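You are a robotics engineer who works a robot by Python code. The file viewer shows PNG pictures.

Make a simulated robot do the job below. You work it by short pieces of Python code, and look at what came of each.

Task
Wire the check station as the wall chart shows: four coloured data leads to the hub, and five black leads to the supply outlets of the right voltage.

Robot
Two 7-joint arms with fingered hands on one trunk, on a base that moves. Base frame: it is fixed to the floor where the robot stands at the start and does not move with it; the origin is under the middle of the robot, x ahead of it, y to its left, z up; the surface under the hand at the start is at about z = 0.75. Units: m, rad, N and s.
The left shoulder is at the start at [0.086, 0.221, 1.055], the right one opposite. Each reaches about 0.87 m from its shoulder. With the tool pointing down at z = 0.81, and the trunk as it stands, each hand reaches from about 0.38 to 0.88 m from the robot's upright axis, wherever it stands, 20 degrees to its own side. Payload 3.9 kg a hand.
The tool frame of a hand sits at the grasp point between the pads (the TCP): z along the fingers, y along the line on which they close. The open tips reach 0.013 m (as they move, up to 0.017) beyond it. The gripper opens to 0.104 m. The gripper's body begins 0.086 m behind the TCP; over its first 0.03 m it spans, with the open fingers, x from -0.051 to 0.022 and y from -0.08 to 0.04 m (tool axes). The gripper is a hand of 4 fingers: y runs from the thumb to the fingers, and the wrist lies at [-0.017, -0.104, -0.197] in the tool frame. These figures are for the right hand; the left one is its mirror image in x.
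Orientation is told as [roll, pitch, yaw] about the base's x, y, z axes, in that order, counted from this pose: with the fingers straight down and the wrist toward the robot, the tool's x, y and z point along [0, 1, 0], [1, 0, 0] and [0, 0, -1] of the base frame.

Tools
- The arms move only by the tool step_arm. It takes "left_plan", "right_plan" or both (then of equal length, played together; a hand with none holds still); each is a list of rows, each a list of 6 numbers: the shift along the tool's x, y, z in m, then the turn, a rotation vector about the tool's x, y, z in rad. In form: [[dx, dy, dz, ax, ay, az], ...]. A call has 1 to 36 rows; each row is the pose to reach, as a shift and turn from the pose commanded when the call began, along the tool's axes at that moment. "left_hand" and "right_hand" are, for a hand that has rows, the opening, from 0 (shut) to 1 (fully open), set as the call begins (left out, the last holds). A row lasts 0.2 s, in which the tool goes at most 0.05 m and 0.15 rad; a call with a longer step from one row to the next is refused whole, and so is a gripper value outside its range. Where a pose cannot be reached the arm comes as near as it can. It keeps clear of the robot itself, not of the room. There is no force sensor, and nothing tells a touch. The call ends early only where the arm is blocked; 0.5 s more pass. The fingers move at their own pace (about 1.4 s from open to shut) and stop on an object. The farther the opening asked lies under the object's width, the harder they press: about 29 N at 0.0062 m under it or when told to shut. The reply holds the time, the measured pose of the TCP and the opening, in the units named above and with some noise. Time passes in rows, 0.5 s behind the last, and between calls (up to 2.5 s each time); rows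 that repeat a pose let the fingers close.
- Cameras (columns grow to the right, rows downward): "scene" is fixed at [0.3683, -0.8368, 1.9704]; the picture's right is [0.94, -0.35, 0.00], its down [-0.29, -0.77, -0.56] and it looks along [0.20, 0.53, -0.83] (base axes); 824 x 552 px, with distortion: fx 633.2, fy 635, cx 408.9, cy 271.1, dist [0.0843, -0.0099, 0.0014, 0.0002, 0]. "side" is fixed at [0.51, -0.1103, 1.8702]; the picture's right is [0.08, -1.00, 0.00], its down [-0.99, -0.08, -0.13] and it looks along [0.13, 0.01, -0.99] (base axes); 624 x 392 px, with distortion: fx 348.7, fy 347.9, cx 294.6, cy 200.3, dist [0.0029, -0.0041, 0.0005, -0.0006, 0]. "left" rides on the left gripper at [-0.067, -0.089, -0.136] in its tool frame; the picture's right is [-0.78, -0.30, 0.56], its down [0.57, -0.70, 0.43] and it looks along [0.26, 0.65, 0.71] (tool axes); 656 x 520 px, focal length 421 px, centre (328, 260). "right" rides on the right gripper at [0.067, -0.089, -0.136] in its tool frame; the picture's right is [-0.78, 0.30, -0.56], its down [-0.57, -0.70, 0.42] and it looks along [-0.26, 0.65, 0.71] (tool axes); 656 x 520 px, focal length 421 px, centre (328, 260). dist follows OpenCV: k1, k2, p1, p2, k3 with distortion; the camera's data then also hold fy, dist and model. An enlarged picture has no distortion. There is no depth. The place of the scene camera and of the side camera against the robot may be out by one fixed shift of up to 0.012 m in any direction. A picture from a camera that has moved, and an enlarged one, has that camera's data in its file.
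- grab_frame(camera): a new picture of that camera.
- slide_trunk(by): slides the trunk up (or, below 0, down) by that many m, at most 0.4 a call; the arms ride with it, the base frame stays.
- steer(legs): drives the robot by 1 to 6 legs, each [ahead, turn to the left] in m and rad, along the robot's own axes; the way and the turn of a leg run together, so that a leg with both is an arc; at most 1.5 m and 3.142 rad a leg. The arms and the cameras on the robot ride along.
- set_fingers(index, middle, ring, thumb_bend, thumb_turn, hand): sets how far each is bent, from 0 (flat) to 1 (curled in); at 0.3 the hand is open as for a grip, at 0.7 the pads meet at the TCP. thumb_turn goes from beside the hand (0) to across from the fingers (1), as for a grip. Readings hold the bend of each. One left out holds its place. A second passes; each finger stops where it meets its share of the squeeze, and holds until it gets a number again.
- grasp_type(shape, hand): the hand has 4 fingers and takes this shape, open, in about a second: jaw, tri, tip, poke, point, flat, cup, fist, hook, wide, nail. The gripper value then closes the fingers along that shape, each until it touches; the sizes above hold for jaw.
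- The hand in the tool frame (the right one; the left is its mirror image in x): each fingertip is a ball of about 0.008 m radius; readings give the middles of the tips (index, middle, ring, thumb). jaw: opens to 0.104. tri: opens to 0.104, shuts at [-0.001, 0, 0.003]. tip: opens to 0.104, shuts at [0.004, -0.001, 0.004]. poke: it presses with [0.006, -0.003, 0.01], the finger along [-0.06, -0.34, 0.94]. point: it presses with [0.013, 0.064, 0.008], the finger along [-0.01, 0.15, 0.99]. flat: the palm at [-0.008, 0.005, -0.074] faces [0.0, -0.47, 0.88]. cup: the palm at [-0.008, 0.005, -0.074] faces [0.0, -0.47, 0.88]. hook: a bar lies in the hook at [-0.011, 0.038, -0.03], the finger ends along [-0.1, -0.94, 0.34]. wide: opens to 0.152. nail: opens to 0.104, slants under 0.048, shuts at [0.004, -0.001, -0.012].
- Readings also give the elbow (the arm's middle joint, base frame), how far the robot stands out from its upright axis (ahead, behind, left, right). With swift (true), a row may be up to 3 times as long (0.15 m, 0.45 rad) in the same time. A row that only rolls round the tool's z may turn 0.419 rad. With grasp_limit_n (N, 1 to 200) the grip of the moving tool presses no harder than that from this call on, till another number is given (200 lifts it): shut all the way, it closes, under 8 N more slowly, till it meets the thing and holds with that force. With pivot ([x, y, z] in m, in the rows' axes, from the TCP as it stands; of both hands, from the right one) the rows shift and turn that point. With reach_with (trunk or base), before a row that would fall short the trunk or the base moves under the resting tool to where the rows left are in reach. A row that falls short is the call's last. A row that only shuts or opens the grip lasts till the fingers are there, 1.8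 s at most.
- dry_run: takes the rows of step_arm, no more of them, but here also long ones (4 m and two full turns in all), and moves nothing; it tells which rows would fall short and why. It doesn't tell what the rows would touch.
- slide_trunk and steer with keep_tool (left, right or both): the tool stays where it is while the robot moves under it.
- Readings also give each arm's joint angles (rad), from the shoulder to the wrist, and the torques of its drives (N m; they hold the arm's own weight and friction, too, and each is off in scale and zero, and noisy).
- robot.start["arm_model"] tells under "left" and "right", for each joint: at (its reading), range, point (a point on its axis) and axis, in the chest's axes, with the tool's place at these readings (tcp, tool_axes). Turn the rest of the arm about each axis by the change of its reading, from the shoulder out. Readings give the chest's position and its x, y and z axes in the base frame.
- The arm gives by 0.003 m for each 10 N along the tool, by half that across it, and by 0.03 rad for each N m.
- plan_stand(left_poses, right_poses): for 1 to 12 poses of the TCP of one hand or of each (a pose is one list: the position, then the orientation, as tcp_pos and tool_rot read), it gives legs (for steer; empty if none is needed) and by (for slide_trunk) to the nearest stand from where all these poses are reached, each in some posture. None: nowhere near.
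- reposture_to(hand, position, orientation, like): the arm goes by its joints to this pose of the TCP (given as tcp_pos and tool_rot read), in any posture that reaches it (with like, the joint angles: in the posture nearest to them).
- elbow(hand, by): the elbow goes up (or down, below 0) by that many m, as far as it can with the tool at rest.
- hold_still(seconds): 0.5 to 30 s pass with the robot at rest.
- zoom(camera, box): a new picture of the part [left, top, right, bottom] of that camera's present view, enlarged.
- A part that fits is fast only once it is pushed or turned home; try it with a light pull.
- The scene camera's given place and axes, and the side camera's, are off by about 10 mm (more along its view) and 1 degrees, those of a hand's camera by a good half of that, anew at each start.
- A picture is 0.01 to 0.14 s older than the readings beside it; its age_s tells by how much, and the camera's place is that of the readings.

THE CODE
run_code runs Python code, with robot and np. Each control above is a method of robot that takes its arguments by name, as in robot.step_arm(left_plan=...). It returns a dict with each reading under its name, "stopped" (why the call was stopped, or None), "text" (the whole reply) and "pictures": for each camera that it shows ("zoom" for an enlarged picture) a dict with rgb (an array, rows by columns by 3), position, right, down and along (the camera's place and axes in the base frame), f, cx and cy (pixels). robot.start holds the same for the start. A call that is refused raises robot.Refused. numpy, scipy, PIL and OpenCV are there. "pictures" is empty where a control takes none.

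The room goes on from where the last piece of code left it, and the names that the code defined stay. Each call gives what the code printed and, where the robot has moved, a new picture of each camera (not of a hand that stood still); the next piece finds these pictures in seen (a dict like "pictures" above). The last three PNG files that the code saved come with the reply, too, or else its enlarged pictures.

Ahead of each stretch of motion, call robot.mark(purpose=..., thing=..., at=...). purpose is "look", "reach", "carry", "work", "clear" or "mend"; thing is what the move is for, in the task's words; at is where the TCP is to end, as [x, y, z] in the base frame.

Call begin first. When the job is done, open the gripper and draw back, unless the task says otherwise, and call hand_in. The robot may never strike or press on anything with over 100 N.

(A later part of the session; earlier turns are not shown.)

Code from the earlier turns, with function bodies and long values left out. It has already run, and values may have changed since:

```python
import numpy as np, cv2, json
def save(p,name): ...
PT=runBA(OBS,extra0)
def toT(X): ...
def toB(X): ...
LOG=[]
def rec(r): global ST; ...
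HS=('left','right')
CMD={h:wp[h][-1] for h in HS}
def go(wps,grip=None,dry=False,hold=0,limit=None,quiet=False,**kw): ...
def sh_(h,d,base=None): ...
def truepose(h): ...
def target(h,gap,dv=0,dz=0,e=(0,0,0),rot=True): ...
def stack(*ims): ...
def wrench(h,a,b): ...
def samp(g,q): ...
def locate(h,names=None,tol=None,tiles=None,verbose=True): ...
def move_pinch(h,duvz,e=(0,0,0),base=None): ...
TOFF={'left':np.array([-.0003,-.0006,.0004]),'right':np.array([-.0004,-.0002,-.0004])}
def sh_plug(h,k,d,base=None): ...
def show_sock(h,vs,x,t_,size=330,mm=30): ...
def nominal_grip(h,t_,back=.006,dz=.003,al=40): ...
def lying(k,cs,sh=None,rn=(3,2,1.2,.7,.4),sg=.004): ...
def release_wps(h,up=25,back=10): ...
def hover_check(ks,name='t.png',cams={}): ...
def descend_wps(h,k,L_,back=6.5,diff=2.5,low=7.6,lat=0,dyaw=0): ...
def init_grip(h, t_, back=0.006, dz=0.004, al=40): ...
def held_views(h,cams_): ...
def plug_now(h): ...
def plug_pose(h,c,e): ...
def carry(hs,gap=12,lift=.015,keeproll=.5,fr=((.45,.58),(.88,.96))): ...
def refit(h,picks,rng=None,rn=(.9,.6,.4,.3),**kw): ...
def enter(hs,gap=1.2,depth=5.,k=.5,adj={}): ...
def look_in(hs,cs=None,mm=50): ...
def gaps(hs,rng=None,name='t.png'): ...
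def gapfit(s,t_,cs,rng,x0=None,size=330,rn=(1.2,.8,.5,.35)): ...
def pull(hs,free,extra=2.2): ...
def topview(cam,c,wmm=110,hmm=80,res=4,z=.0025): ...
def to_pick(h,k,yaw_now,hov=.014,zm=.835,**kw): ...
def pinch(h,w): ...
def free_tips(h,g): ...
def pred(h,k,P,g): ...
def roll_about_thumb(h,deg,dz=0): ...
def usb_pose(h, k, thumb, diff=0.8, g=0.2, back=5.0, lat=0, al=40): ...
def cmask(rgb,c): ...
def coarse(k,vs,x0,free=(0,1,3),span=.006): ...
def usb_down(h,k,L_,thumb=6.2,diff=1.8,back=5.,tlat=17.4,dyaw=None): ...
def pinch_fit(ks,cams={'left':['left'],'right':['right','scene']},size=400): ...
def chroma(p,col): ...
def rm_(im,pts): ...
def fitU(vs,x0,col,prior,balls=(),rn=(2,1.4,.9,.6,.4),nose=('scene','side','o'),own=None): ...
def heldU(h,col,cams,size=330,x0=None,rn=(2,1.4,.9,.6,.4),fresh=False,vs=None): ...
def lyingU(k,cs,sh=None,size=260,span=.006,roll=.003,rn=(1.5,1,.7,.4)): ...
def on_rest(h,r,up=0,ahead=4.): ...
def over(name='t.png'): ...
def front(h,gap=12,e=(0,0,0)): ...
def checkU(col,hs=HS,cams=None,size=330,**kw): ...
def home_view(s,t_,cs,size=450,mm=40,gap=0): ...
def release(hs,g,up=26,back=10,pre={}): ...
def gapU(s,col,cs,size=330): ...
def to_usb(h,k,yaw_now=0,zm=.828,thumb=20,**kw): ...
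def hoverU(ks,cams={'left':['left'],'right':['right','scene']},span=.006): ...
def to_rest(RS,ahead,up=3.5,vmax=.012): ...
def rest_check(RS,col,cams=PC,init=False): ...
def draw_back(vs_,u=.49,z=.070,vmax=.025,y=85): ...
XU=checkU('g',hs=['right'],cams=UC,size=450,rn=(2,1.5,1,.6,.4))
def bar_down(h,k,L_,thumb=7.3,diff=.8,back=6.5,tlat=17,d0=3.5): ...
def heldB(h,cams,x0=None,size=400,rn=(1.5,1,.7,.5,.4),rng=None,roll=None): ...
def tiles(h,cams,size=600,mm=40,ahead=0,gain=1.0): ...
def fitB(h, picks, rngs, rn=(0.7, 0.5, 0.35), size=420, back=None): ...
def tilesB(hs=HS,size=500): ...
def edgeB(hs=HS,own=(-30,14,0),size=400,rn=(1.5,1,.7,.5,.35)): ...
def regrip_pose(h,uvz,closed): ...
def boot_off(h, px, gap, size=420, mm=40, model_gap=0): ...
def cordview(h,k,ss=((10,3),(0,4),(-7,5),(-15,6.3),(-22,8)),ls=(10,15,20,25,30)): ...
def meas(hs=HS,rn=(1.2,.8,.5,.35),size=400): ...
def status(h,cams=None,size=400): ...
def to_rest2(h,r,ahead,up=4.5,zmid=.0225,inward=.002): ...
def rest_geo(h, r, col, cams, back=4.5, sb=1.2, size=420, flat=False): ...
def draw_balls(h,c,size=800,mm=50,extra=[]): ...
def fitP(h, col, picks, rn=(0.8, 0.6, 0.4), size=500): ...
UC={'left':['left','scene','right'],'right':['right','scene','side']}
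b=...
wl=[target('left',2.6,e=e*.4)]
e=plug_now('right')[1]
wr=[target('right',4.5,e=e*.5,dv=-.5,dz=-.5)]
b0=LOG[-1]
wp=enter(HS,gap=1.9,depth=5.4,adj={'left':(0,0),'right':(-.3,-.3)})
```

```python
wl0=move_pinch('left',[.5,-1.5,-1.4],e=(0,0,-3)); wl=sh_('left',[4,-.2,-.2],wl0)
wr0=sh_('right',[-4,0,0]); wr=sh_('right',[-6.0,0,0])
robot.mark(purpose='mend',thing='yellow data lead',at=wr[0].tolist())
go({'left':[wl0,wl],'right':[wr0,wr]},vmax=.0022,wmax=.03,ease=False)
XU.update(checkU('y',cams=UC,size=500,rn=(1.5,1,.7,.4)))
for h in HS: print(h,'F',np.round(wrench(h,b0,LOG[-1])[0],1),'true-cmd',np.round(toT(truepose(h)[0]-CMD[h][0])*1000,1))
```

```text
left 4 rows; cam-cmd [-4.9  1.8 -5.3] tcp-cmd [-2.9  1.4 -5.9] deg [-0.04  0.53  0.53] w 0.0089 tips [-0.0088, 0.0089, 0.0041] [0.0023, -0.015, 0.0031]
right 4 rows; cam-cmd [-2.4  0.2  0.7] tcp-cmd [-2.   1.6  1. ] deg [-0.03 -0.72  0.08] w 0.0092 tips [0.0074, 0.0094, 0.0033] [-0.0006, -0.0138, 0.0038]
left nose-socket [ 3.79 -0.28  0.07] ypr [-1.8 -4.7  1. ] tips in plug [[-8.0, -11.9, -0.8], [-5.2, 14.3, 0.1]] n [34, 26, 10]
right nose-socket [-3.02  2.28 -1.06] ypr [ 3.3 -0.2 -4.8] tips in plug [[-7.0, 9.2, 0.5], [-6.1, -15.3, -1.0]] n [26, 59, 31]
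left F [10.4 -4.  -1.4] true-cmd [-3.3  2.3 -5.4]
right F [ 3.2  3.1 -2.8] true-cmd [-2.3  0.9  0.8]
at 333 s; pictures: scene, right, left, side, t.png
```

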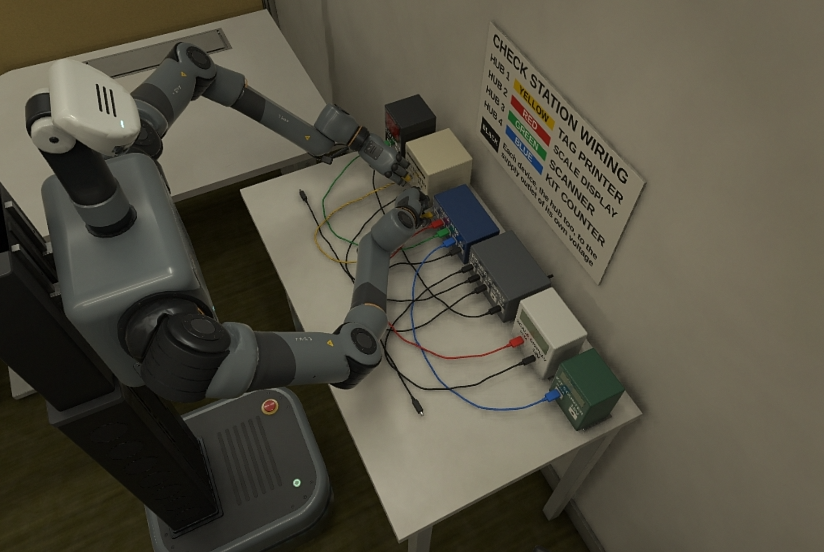

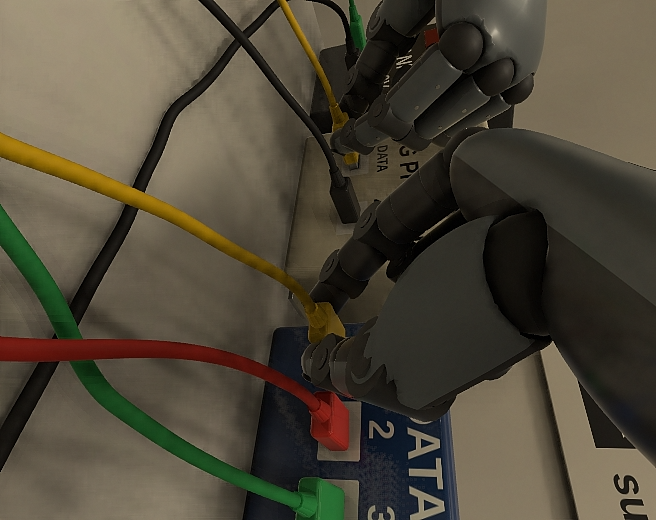

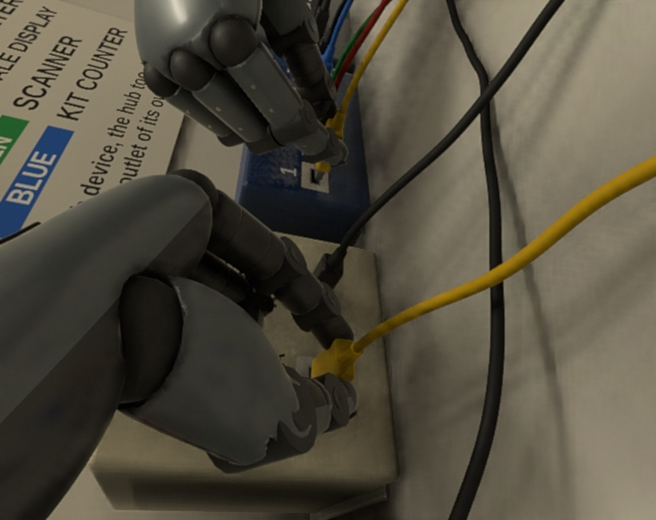

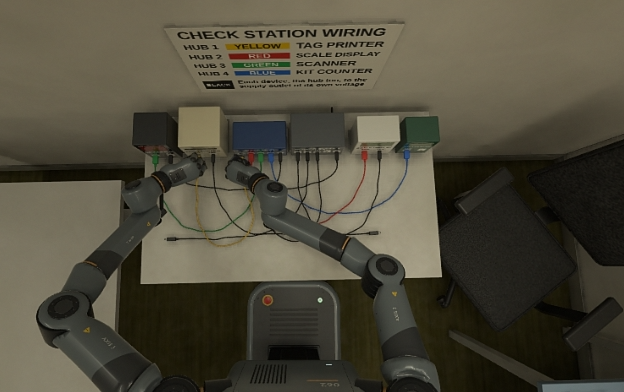

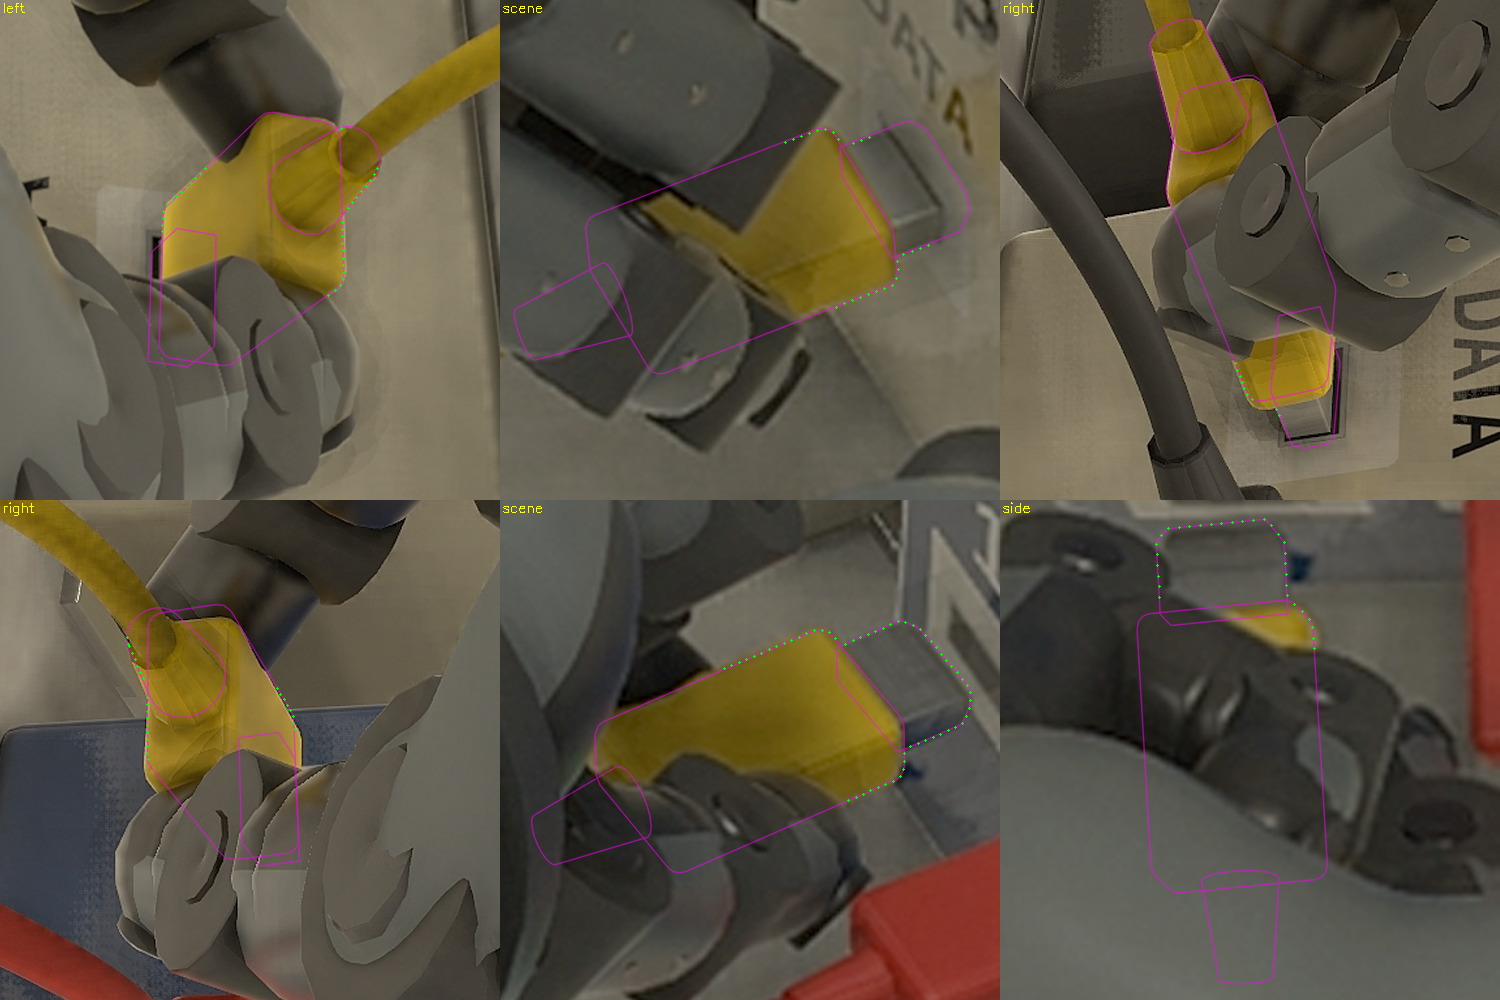

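```python
BC={'left':['left','scene','right'],'right':['right','scene','side']}
w0=sh_('left',[1.5,-.4,1.8]); w=sh_('left',[7.5,-.6,2.0])
robot.mark(purpose='work',thing='yellow data lead to the tag printer',at=w[0].tolist())
go({'left':[w0,w]},vmax=.0025,ease=False)
save(status('left',size=450),'t.png')
```

```text
left 4 rows; cam-cmd [-5.   2.6 -3.9] tcp-cmd [-4.6  2.8 -6. ] deg [-0.13  0.22  0.45] w 0.009 tips [-0.0088, 0.0089, 0.0041] [0.0, -0.0144, 0.0031]
left F [14.2 -2.8 -1.4] true-cmd [-5.   2.2 -4.4]
right F [ 1.2  1.2 -1. ] true-cmd [-2.8  0.8  0.8]
at 334 s; pictures: scene, left, side, t.png
```

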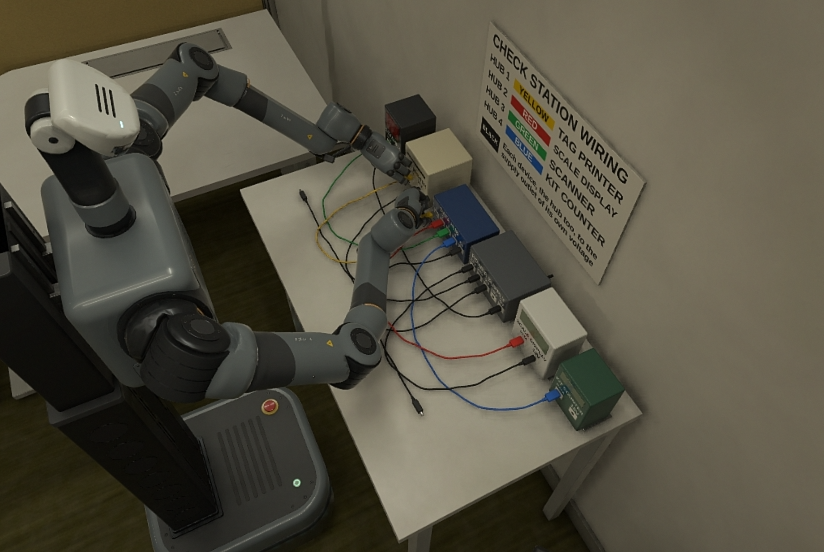

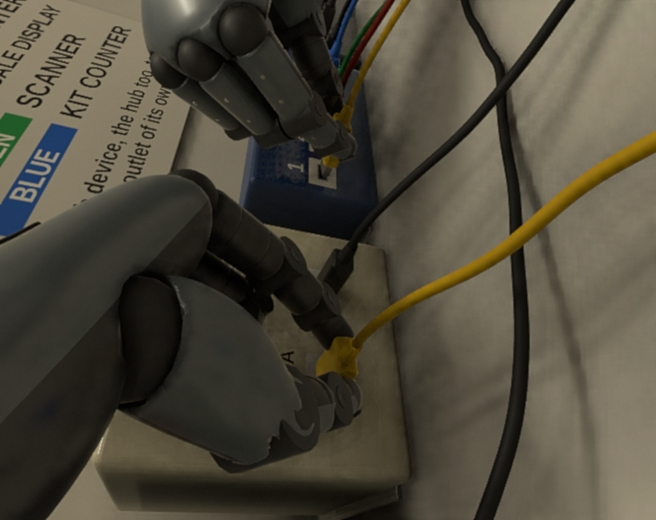

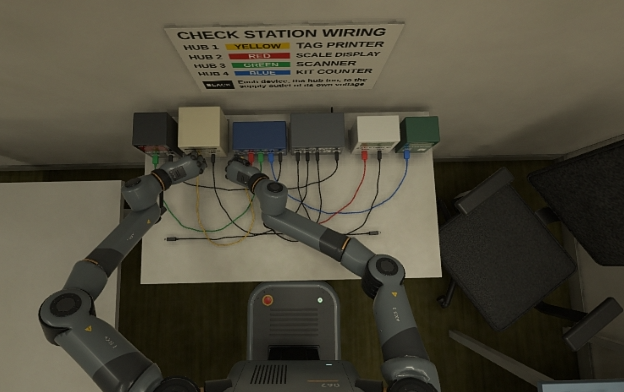

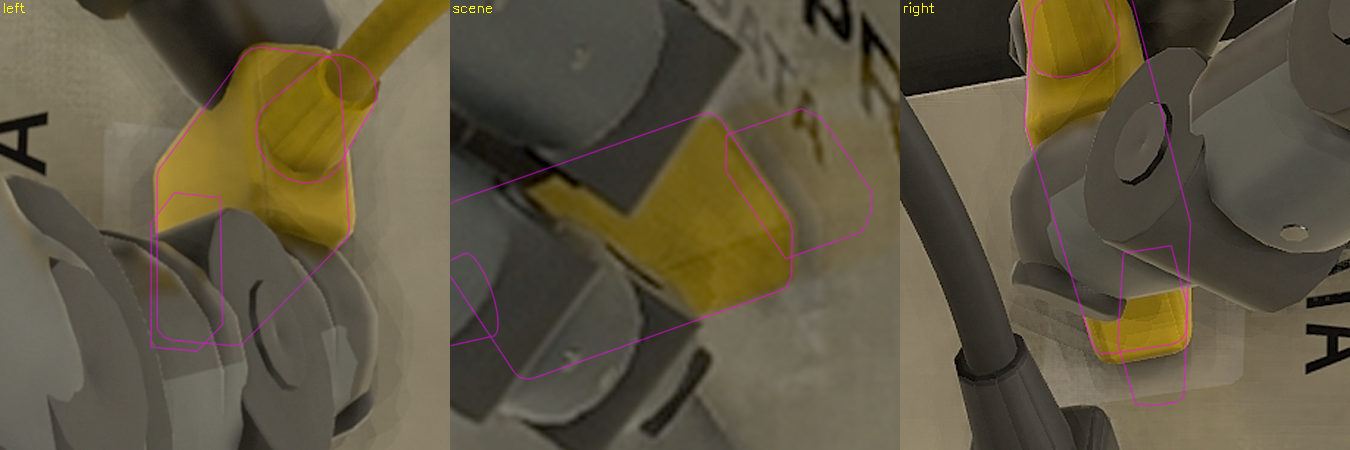

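```python
w1=sh_('left',[1.5,0,0]); w2=sh_('left',[-8.3,0,0],w1)
robot.mark(purpose='work',thing='yellow data lead to the tag printer',at=w2[0].tolist())
go({'left':[w1]},vmax=.002,ease=False)
print('press',np.round(wrench('left',b0,LOG[-1])[0],1))
go({'left':[w2]},vmax=.004,ease=False)
a=status('left',size=330); locate('right')
XU['right'],im=heldU('right','y',['right','scene','side','left'],size=400,rn=(1.5,1,.7,.4))
save(stack(a,im),'t.png'); b0=LOG[-1]
```

```text
left 2 rows; cam-cmd [-6.2  2.5 -4.1] tcp-cmd [-5.9  2.7 -6.2] deg [-0.17  0.27  0.48] w 0.0089 tips [-0.0088, 0.0089, 0.0041] [0.0, -0.0144, 0.0031]
press [17.5 -3.7 -2. ]
left 3 rows; cam-cmd [-1.   2.2 -4. ] tcp-cmd [ 1.1  1.4 -6.2] deg [-0.11  0.01  0.48] w 0.0082 tips [-0.0088, 0.0089, 0.0041] [0.0028, -0.0155, 0.0038]
left F [ 1.6 -2.3  0.9] true-cmd [ 0.6  2.3 -4.5]
right F [ 3.4  2.7 -2. ] true-cmd [-0.2  2.8 -0.7]
right located scD:11/0.13 h2:35/0.08 h3:21/0.00 shift [1.28 1.07 0.16] mrad [ 0.1 -0.3 -0.1]
right nose-socket [-2.09  2.18 -0.98] ypr [ 4.5 -0.4 -4.2] tips in plug [[-5.5, 11.8, -0.9], [-6.1, -13.6, -0.1]] n [30, 60, 30, 59]
at 336 s; pictures: scene, side, t.png
```

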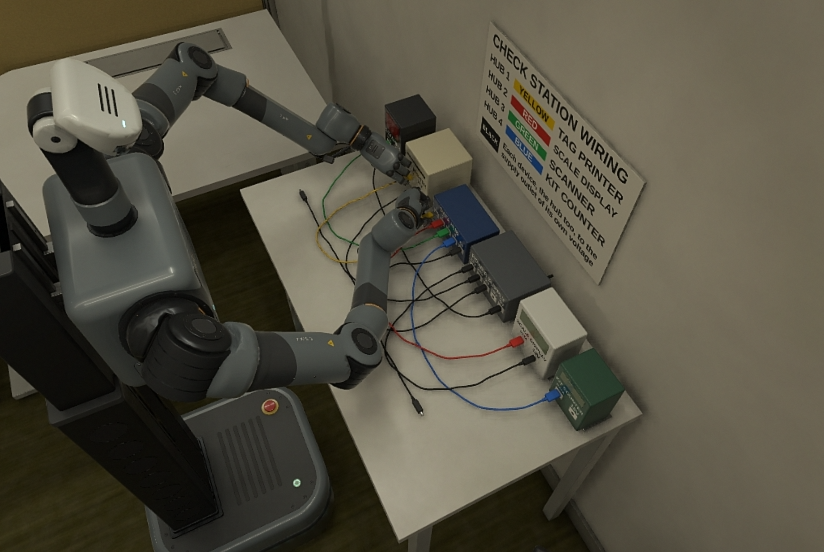

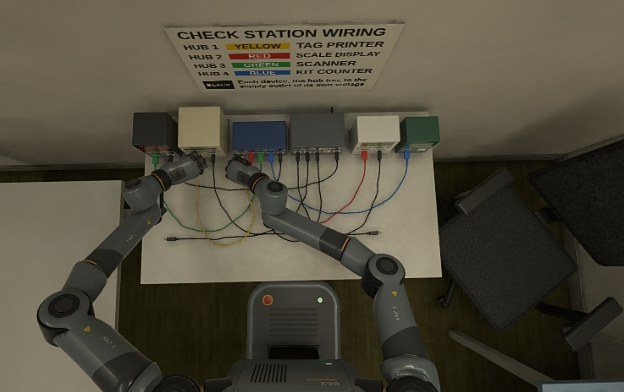

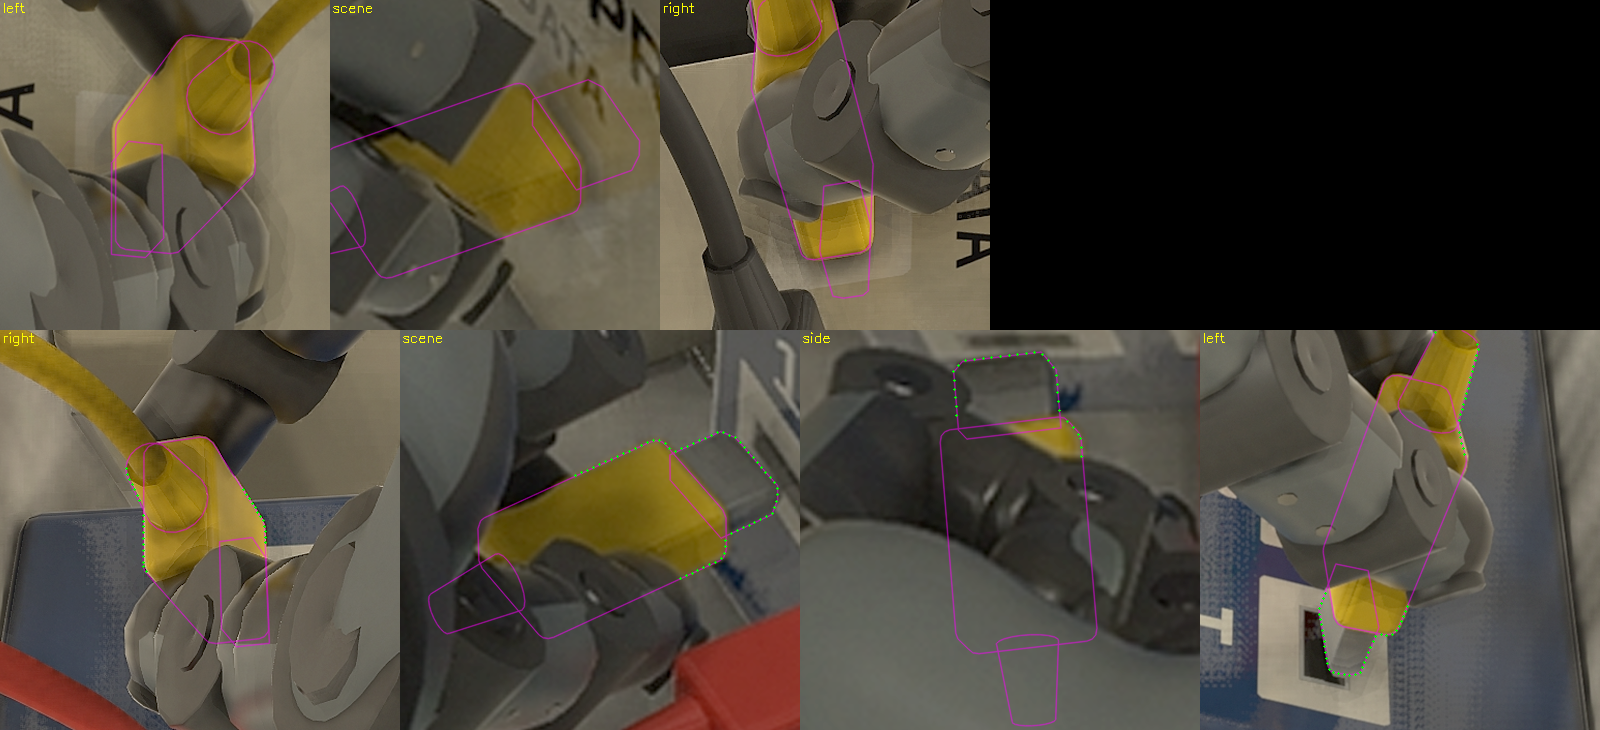

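```python
UC['right']=['right','scene','side','left']
e=plug_now('right')[1]; w=target('right',1.8,e=(0,0,e[2]*.45))
robot.mark(purpose='carry',thing='yellow data lead to hub port 1',at=w[0].tolist())
go({'right':[w]},vmax=.001,wmax=.03,ease=False)
XU.update(checkU('y',hs=['right'],cams=UC,size=400,rn=(1.5,1,.7,.4))); print(np.round(wrench('right',b0,LOG[-1])[0],1))
```

```text
right 4 rows; cam-cmd [-2.1  1.9 -0.4] tcp-cmd [-2.2  2.3 -0.5] deg [-0.11 -0.38 -0.13] w 0.0092 tips [0.0074, 0.0094, 0.0033] [-0.0015, -0.0144, 0.0016]
right nose-socket [-2.49  1.36 -0.85] ypr [0.3 0.6 0.3] tips in plug [[-6.7, 11.5, -1.2], [-7.5, -13.9, 0.6]] n [30, 60, 28, 44]
[-7.1 -3.7  3.2]
at 338 s; pictures: scene, right, side, t.png
```

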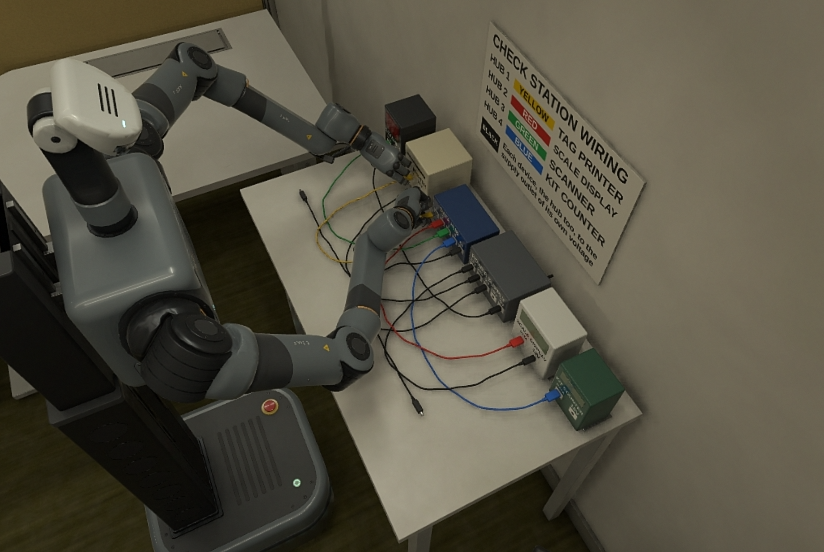

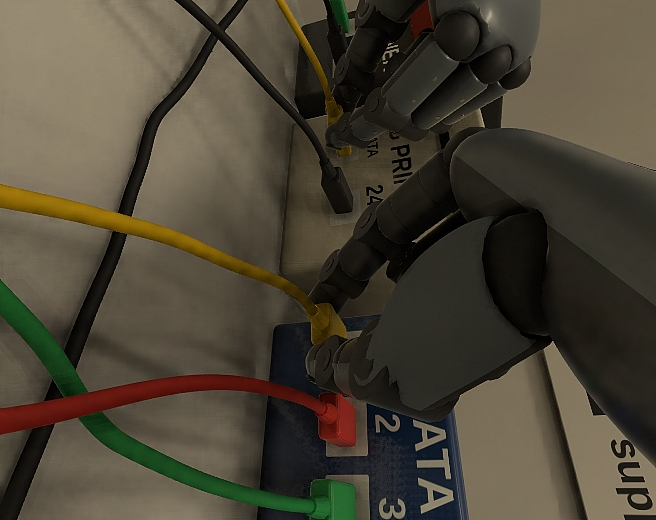

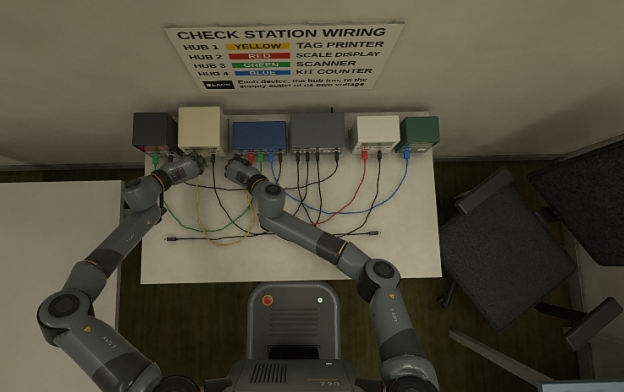

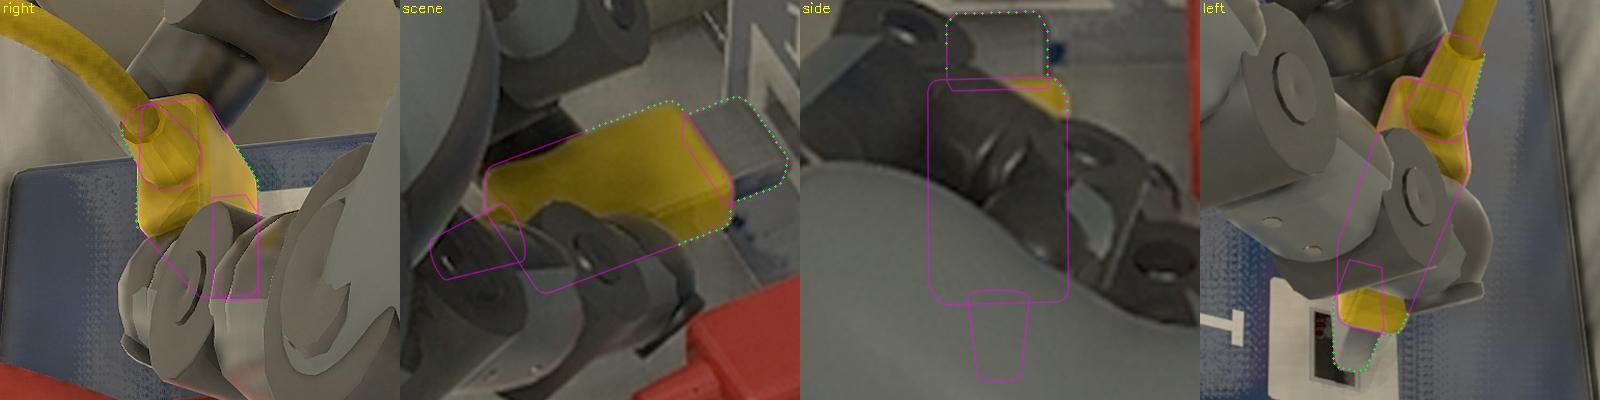

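```python
b0=LOG[-1]
wp=enter(['right'],gap=1.7,depth=5.2,adj={'right':(-.7,0)})
robot.mark(purpose='work',thing='yellow data lead to hub port 1',at=wp['right'][-1][0].tolist())
go(wp,vmax=.0017,ease=False)
XU.update(checkU('y',hs=['right'],cams=UC,size=400,rn=(1.5,1,.7,.4))); print(np.round(wrench('right',b0,LOG[-1])[0],1),'true-cmd',np.round(toT(truepose('right')[0]-CMD['right'][0])*1000,1))
```

```text
right 5 rows; cam-cmd [-2.8  1.8 -0.6] tcp-cmd [-2.   2.  -0.3] deg [-0.14 -0.35  0.08] w 0.0097 tips [0.0074, 0.0094, 0.0033] [-0.0025, -0.012, 0.0023]
right nose-socket [ 1.82 -0.01 -0.04] ypr [ 0.4  3.4 -5.7] tips in plug [[-4.8, 11.4, -1.2], [-4.0, -12.2, -1.1]] n [24, 36, 12, 32]
[ 5.4 -1.2 -0.2] true-cmd [-2.   4.  -0.8]
at 339 s; pictures: scene, right, side, t.png
```

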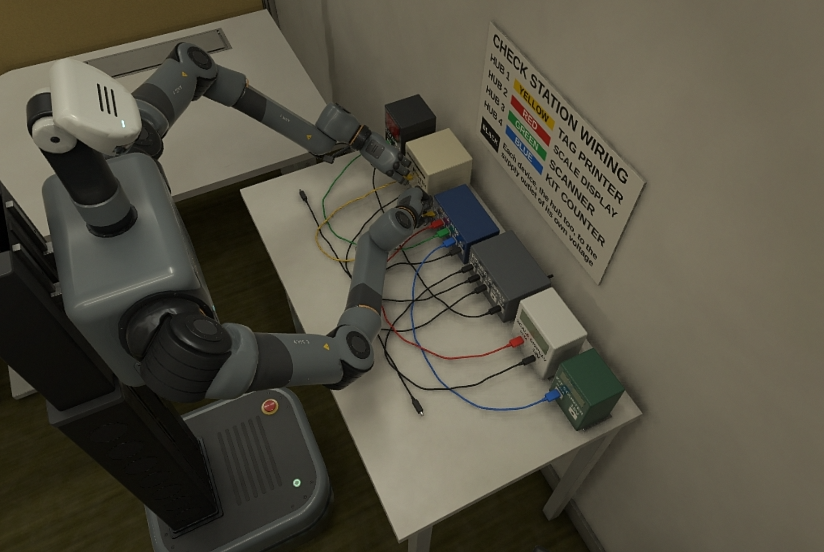

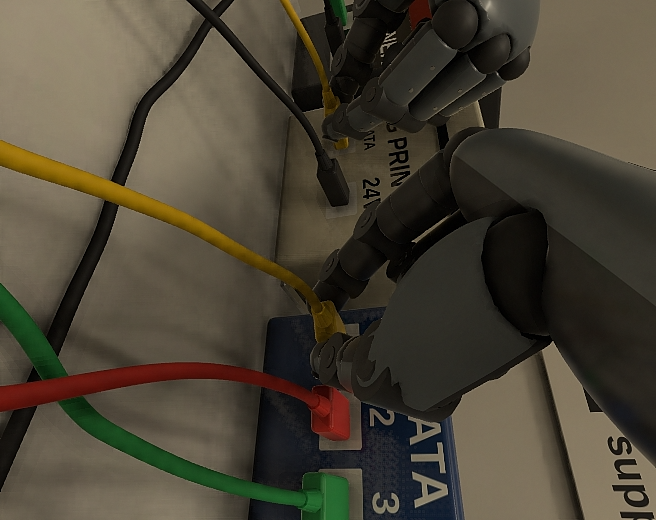

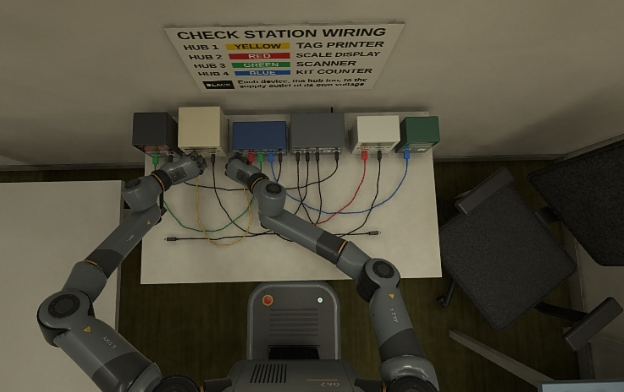

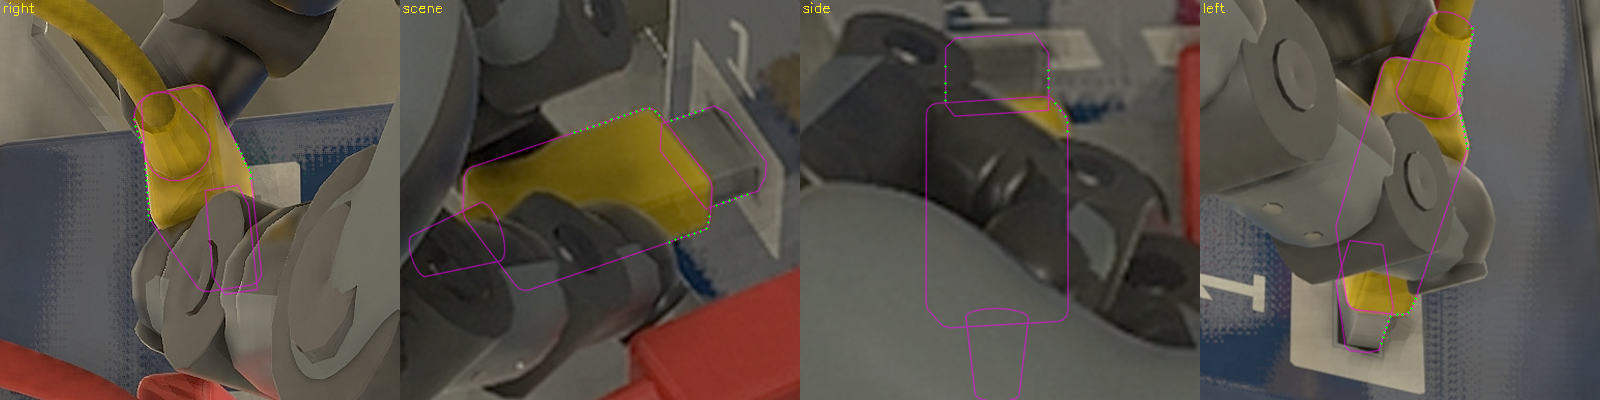

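```python
BC['right']=['right','scene','side','left']
w0=move_pinch('right',[1.5,0,-1.1],e=(0,0,1.5)); w=sh_('right',[8.5,0,0],w0)
robot.mark(purpose='work',thing='yellow data lead to hub port 1',at=w[0].tolist())
go({'right':[w0,w]},vmax=.0026,ease=False)
save(status('right',size=400),'t.png')
```

```text
right 5 rows; cam-cmd [-7.4  3.3  0.8] tcp-cmd [-8.3  5.4  0.3] deg [ 0.1  -0.14  0.05] w 0.0097 tips [0.0074, 0.0094, 0.0033] [-0.0019, -0.0128, 0.0026]
left F [-1.4 -0.8  0.6] true-cmd [ 0.3  2.  -3.7]
right F [17.4  1.8 -2.4] true-cmd [-7.5  5.6  0.6]
at 341 s; pictures: scene, right, side, t.png
```

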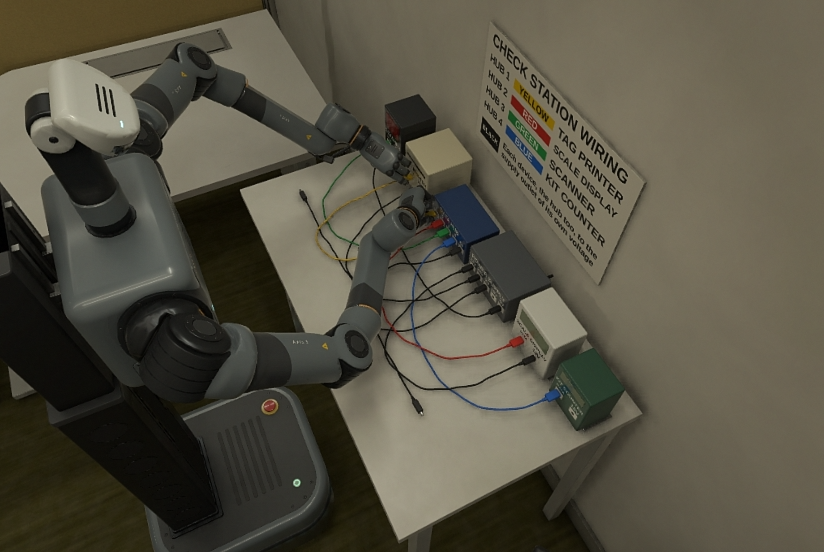

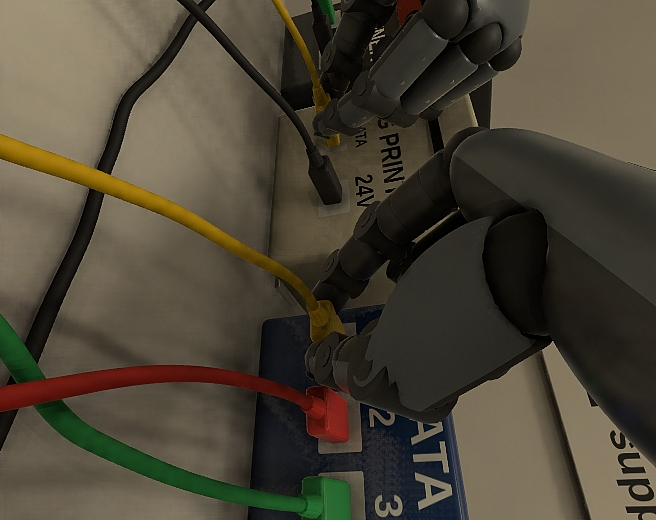

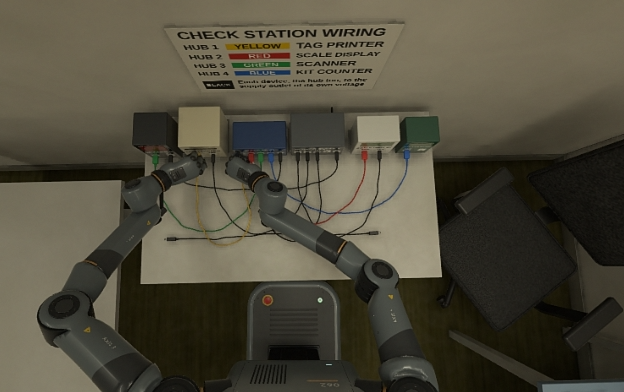

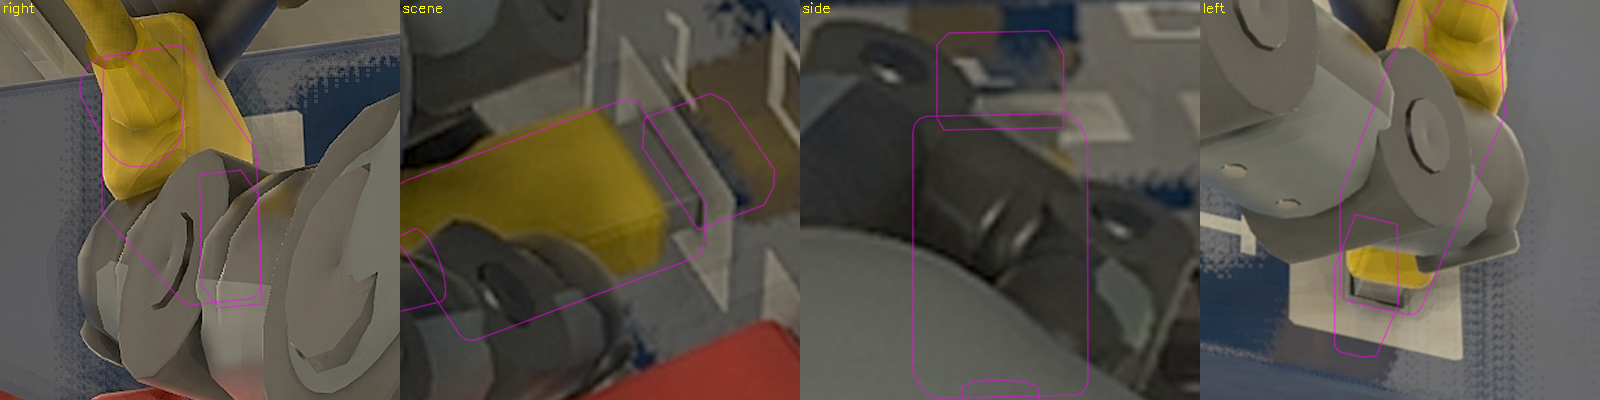

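```python
w=sh_('right',[.3,-2.6,-1.3])
robot.mark(purpose='work',thing='yellow data lead to hub port 1',at=w[0].tolist())
go({'right':[w]},vmax=.0011,ease=False)
save(status('right',size=400),'t.png')
```

```text
right 3 rows; cam-cmd [-9.2  5.6  1. ] tcp-cmd [-7.9  6.6  1.9] deg [ 0.15 -0.23  0.26] w 0.0097 tips [0.0074, 0.0094, 0.0033] [-0.0019, -0.0128, 0.0026]
left F [-3.7 -0.   1.9] true-cmd [ 0.1  2.2 -3.6]
right F [14.3 -2.6 -1.9] true-cmd [-7.8  7.4  1.3]
at 342 s; pictures: scene, side, t.png
```

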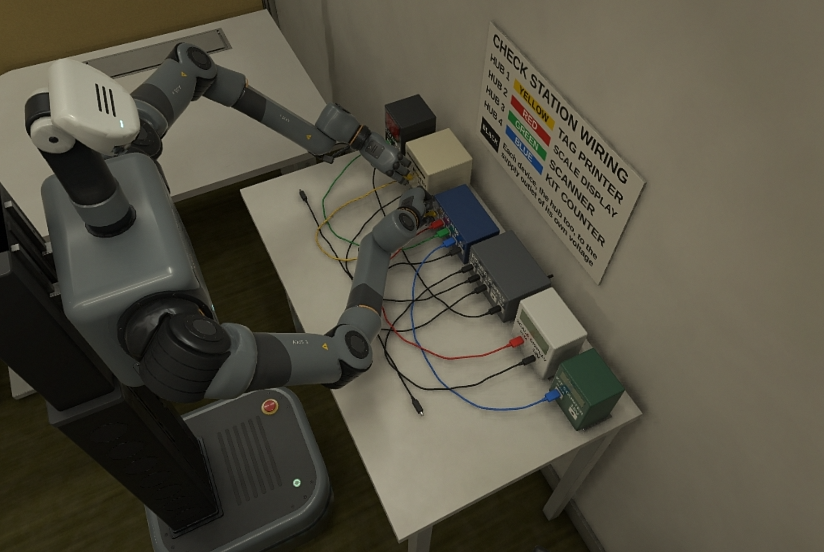

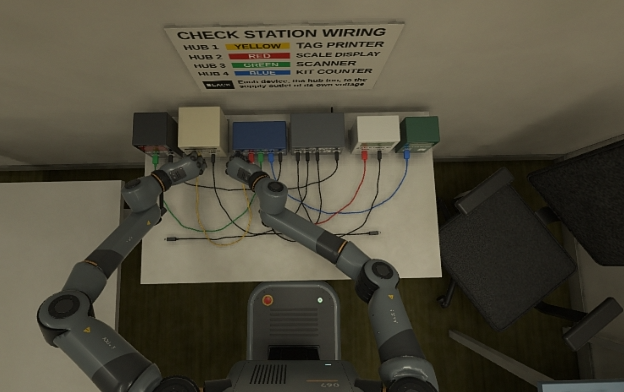

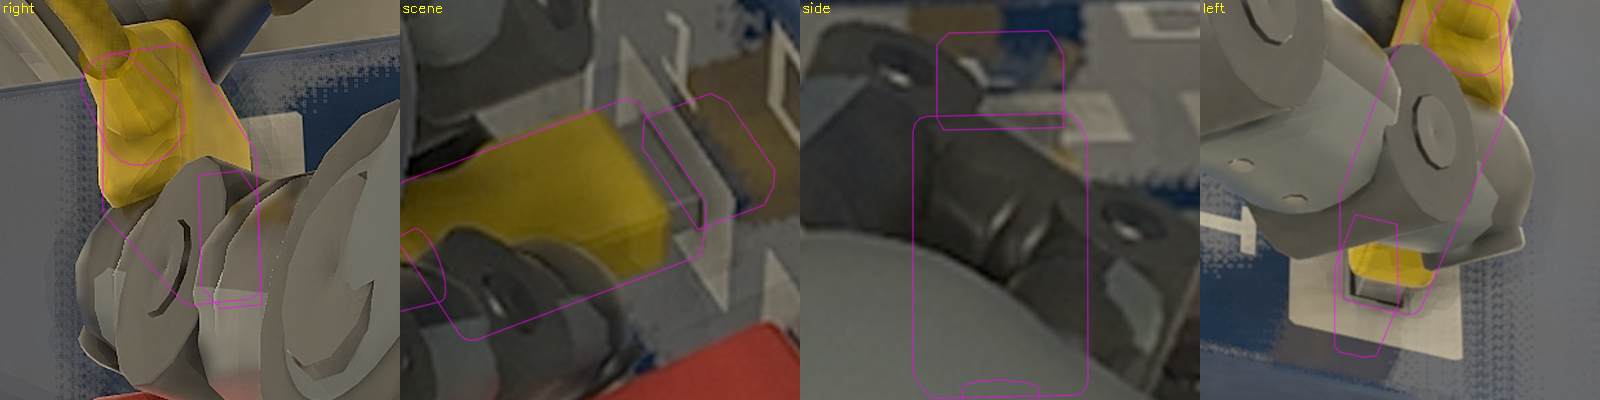

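```python
a=home_view('h2','U',['right','scene','side'],size=500,mm=64)
X,T=truepose('right'); tp=(np.array(ST['right_fingertips'])[[0,3]]+TOFF['right'])@T.T+X; print(np.round(toT(tp-PT['h1'])*1000,1))
x0=np.hstack([PT['h1']+toB([-.018,.0008,.0003]),np.radians([-2,1,-3])])
XU['right'],im=heldU('right','y',['right','scene','left'],size=500,x0=x0,rn=(1,.7,.4))
save(stack(a,im),'t.png')
```

```text
[[-21.3  11.9  -0.7]
 [-20.6 -12.2   0.1]]
right nose-socket [ 4.91 -0.08  0.03] ypr [-1.1  1.3  0.1] tips in plug [[-3.7, 11.5, -1.3], [-2.5, -12.6, -0.4]] n [28, 23, 27]
at 342 s; pictures: t.png
```

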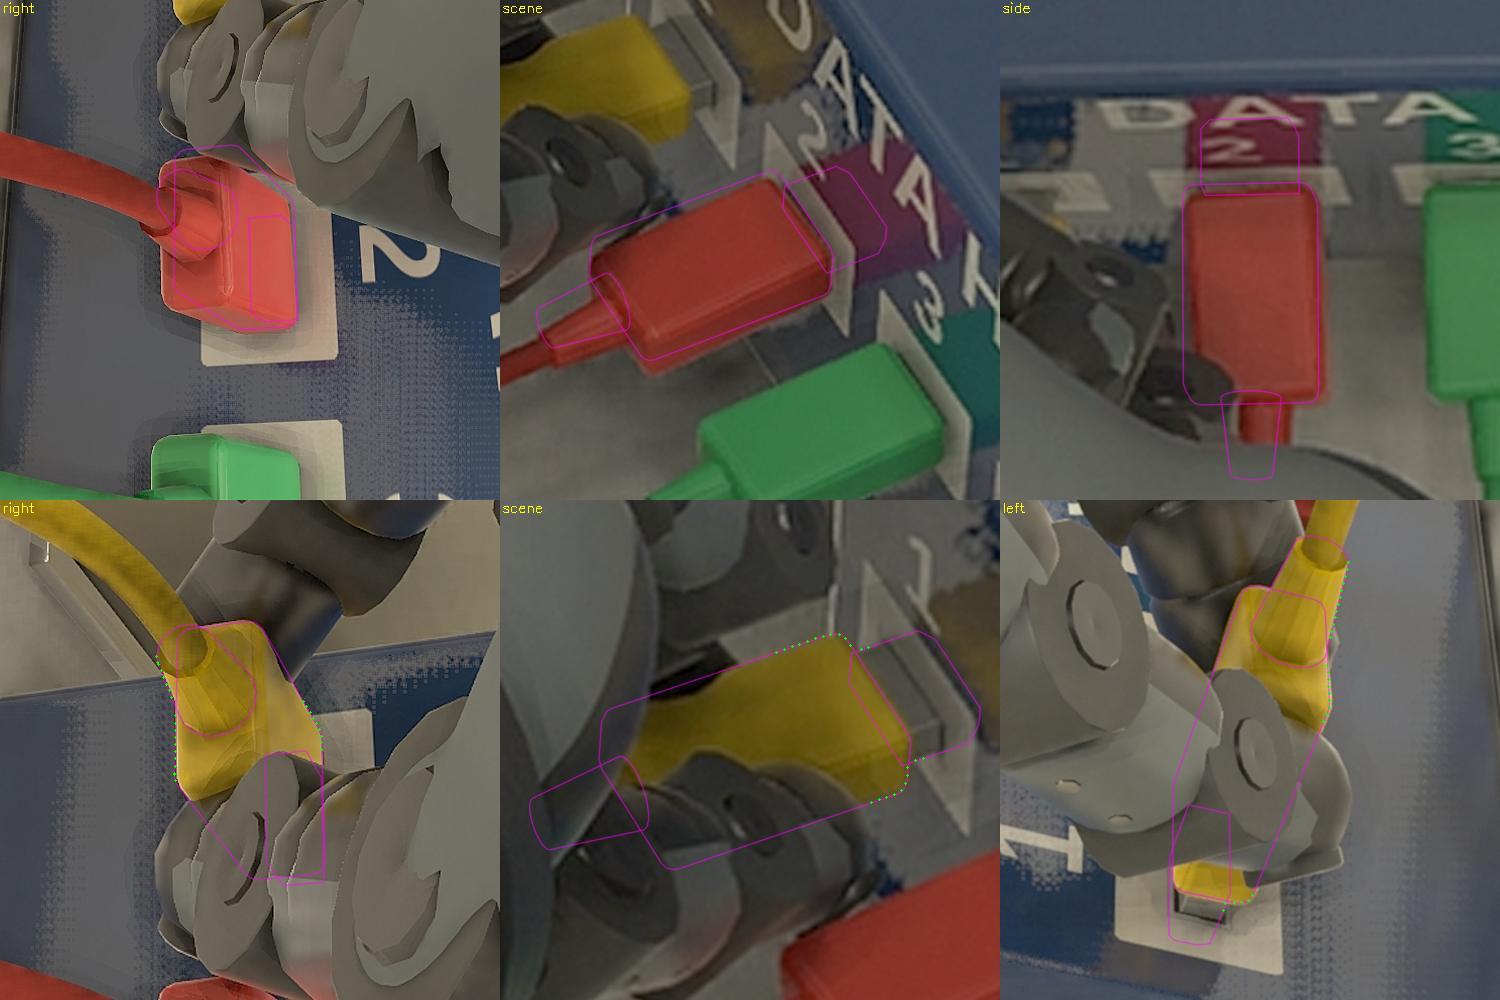

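```python
w=move_pinch('right',[2.6,-.6,.2],e=(-3,0,-3))
robot.mark(purpose='work',thing='yellow data lead to hub port 1',at=w[0].tolist())
go({'right':[w]},vmax=.0012,wmax=.03,ease=False)
a=status('right',size=400); b=home_view('h2','U',['right','scene','side'],size=400,mm=64)
X,T=truepose('right'); tp=(np.array(ST['right_fingertips'])[[0,3]]+TOFF['right'])@T.T+X; print(np.round(toT(tp-PT['h1'])*1000,1))
save(stack(a,b),'t.png')
```

```text
right 3 rows; cam-cmd [-8.7  6.2  1. ] tcp-cmd [-8.1  6.5  0.5] deg [ 0.36 -0.03  0.54] w 0.0101 tips [0.0078, 0.0094, 0.0034] [-0.0019, -0.0128, 0.0026]
left F [-3.  -0.3  1. ] true-cmd [ 0.2  2.6 -3.7]
right F [15.9 -3.1 -0.1] true-cmd [-8.4  7.8  0.6]
[[-19.1  11.8  -2. ]
 [-19.2 -12.3   0.3]]
at 343 s; pictures: scene, side, t.png
```

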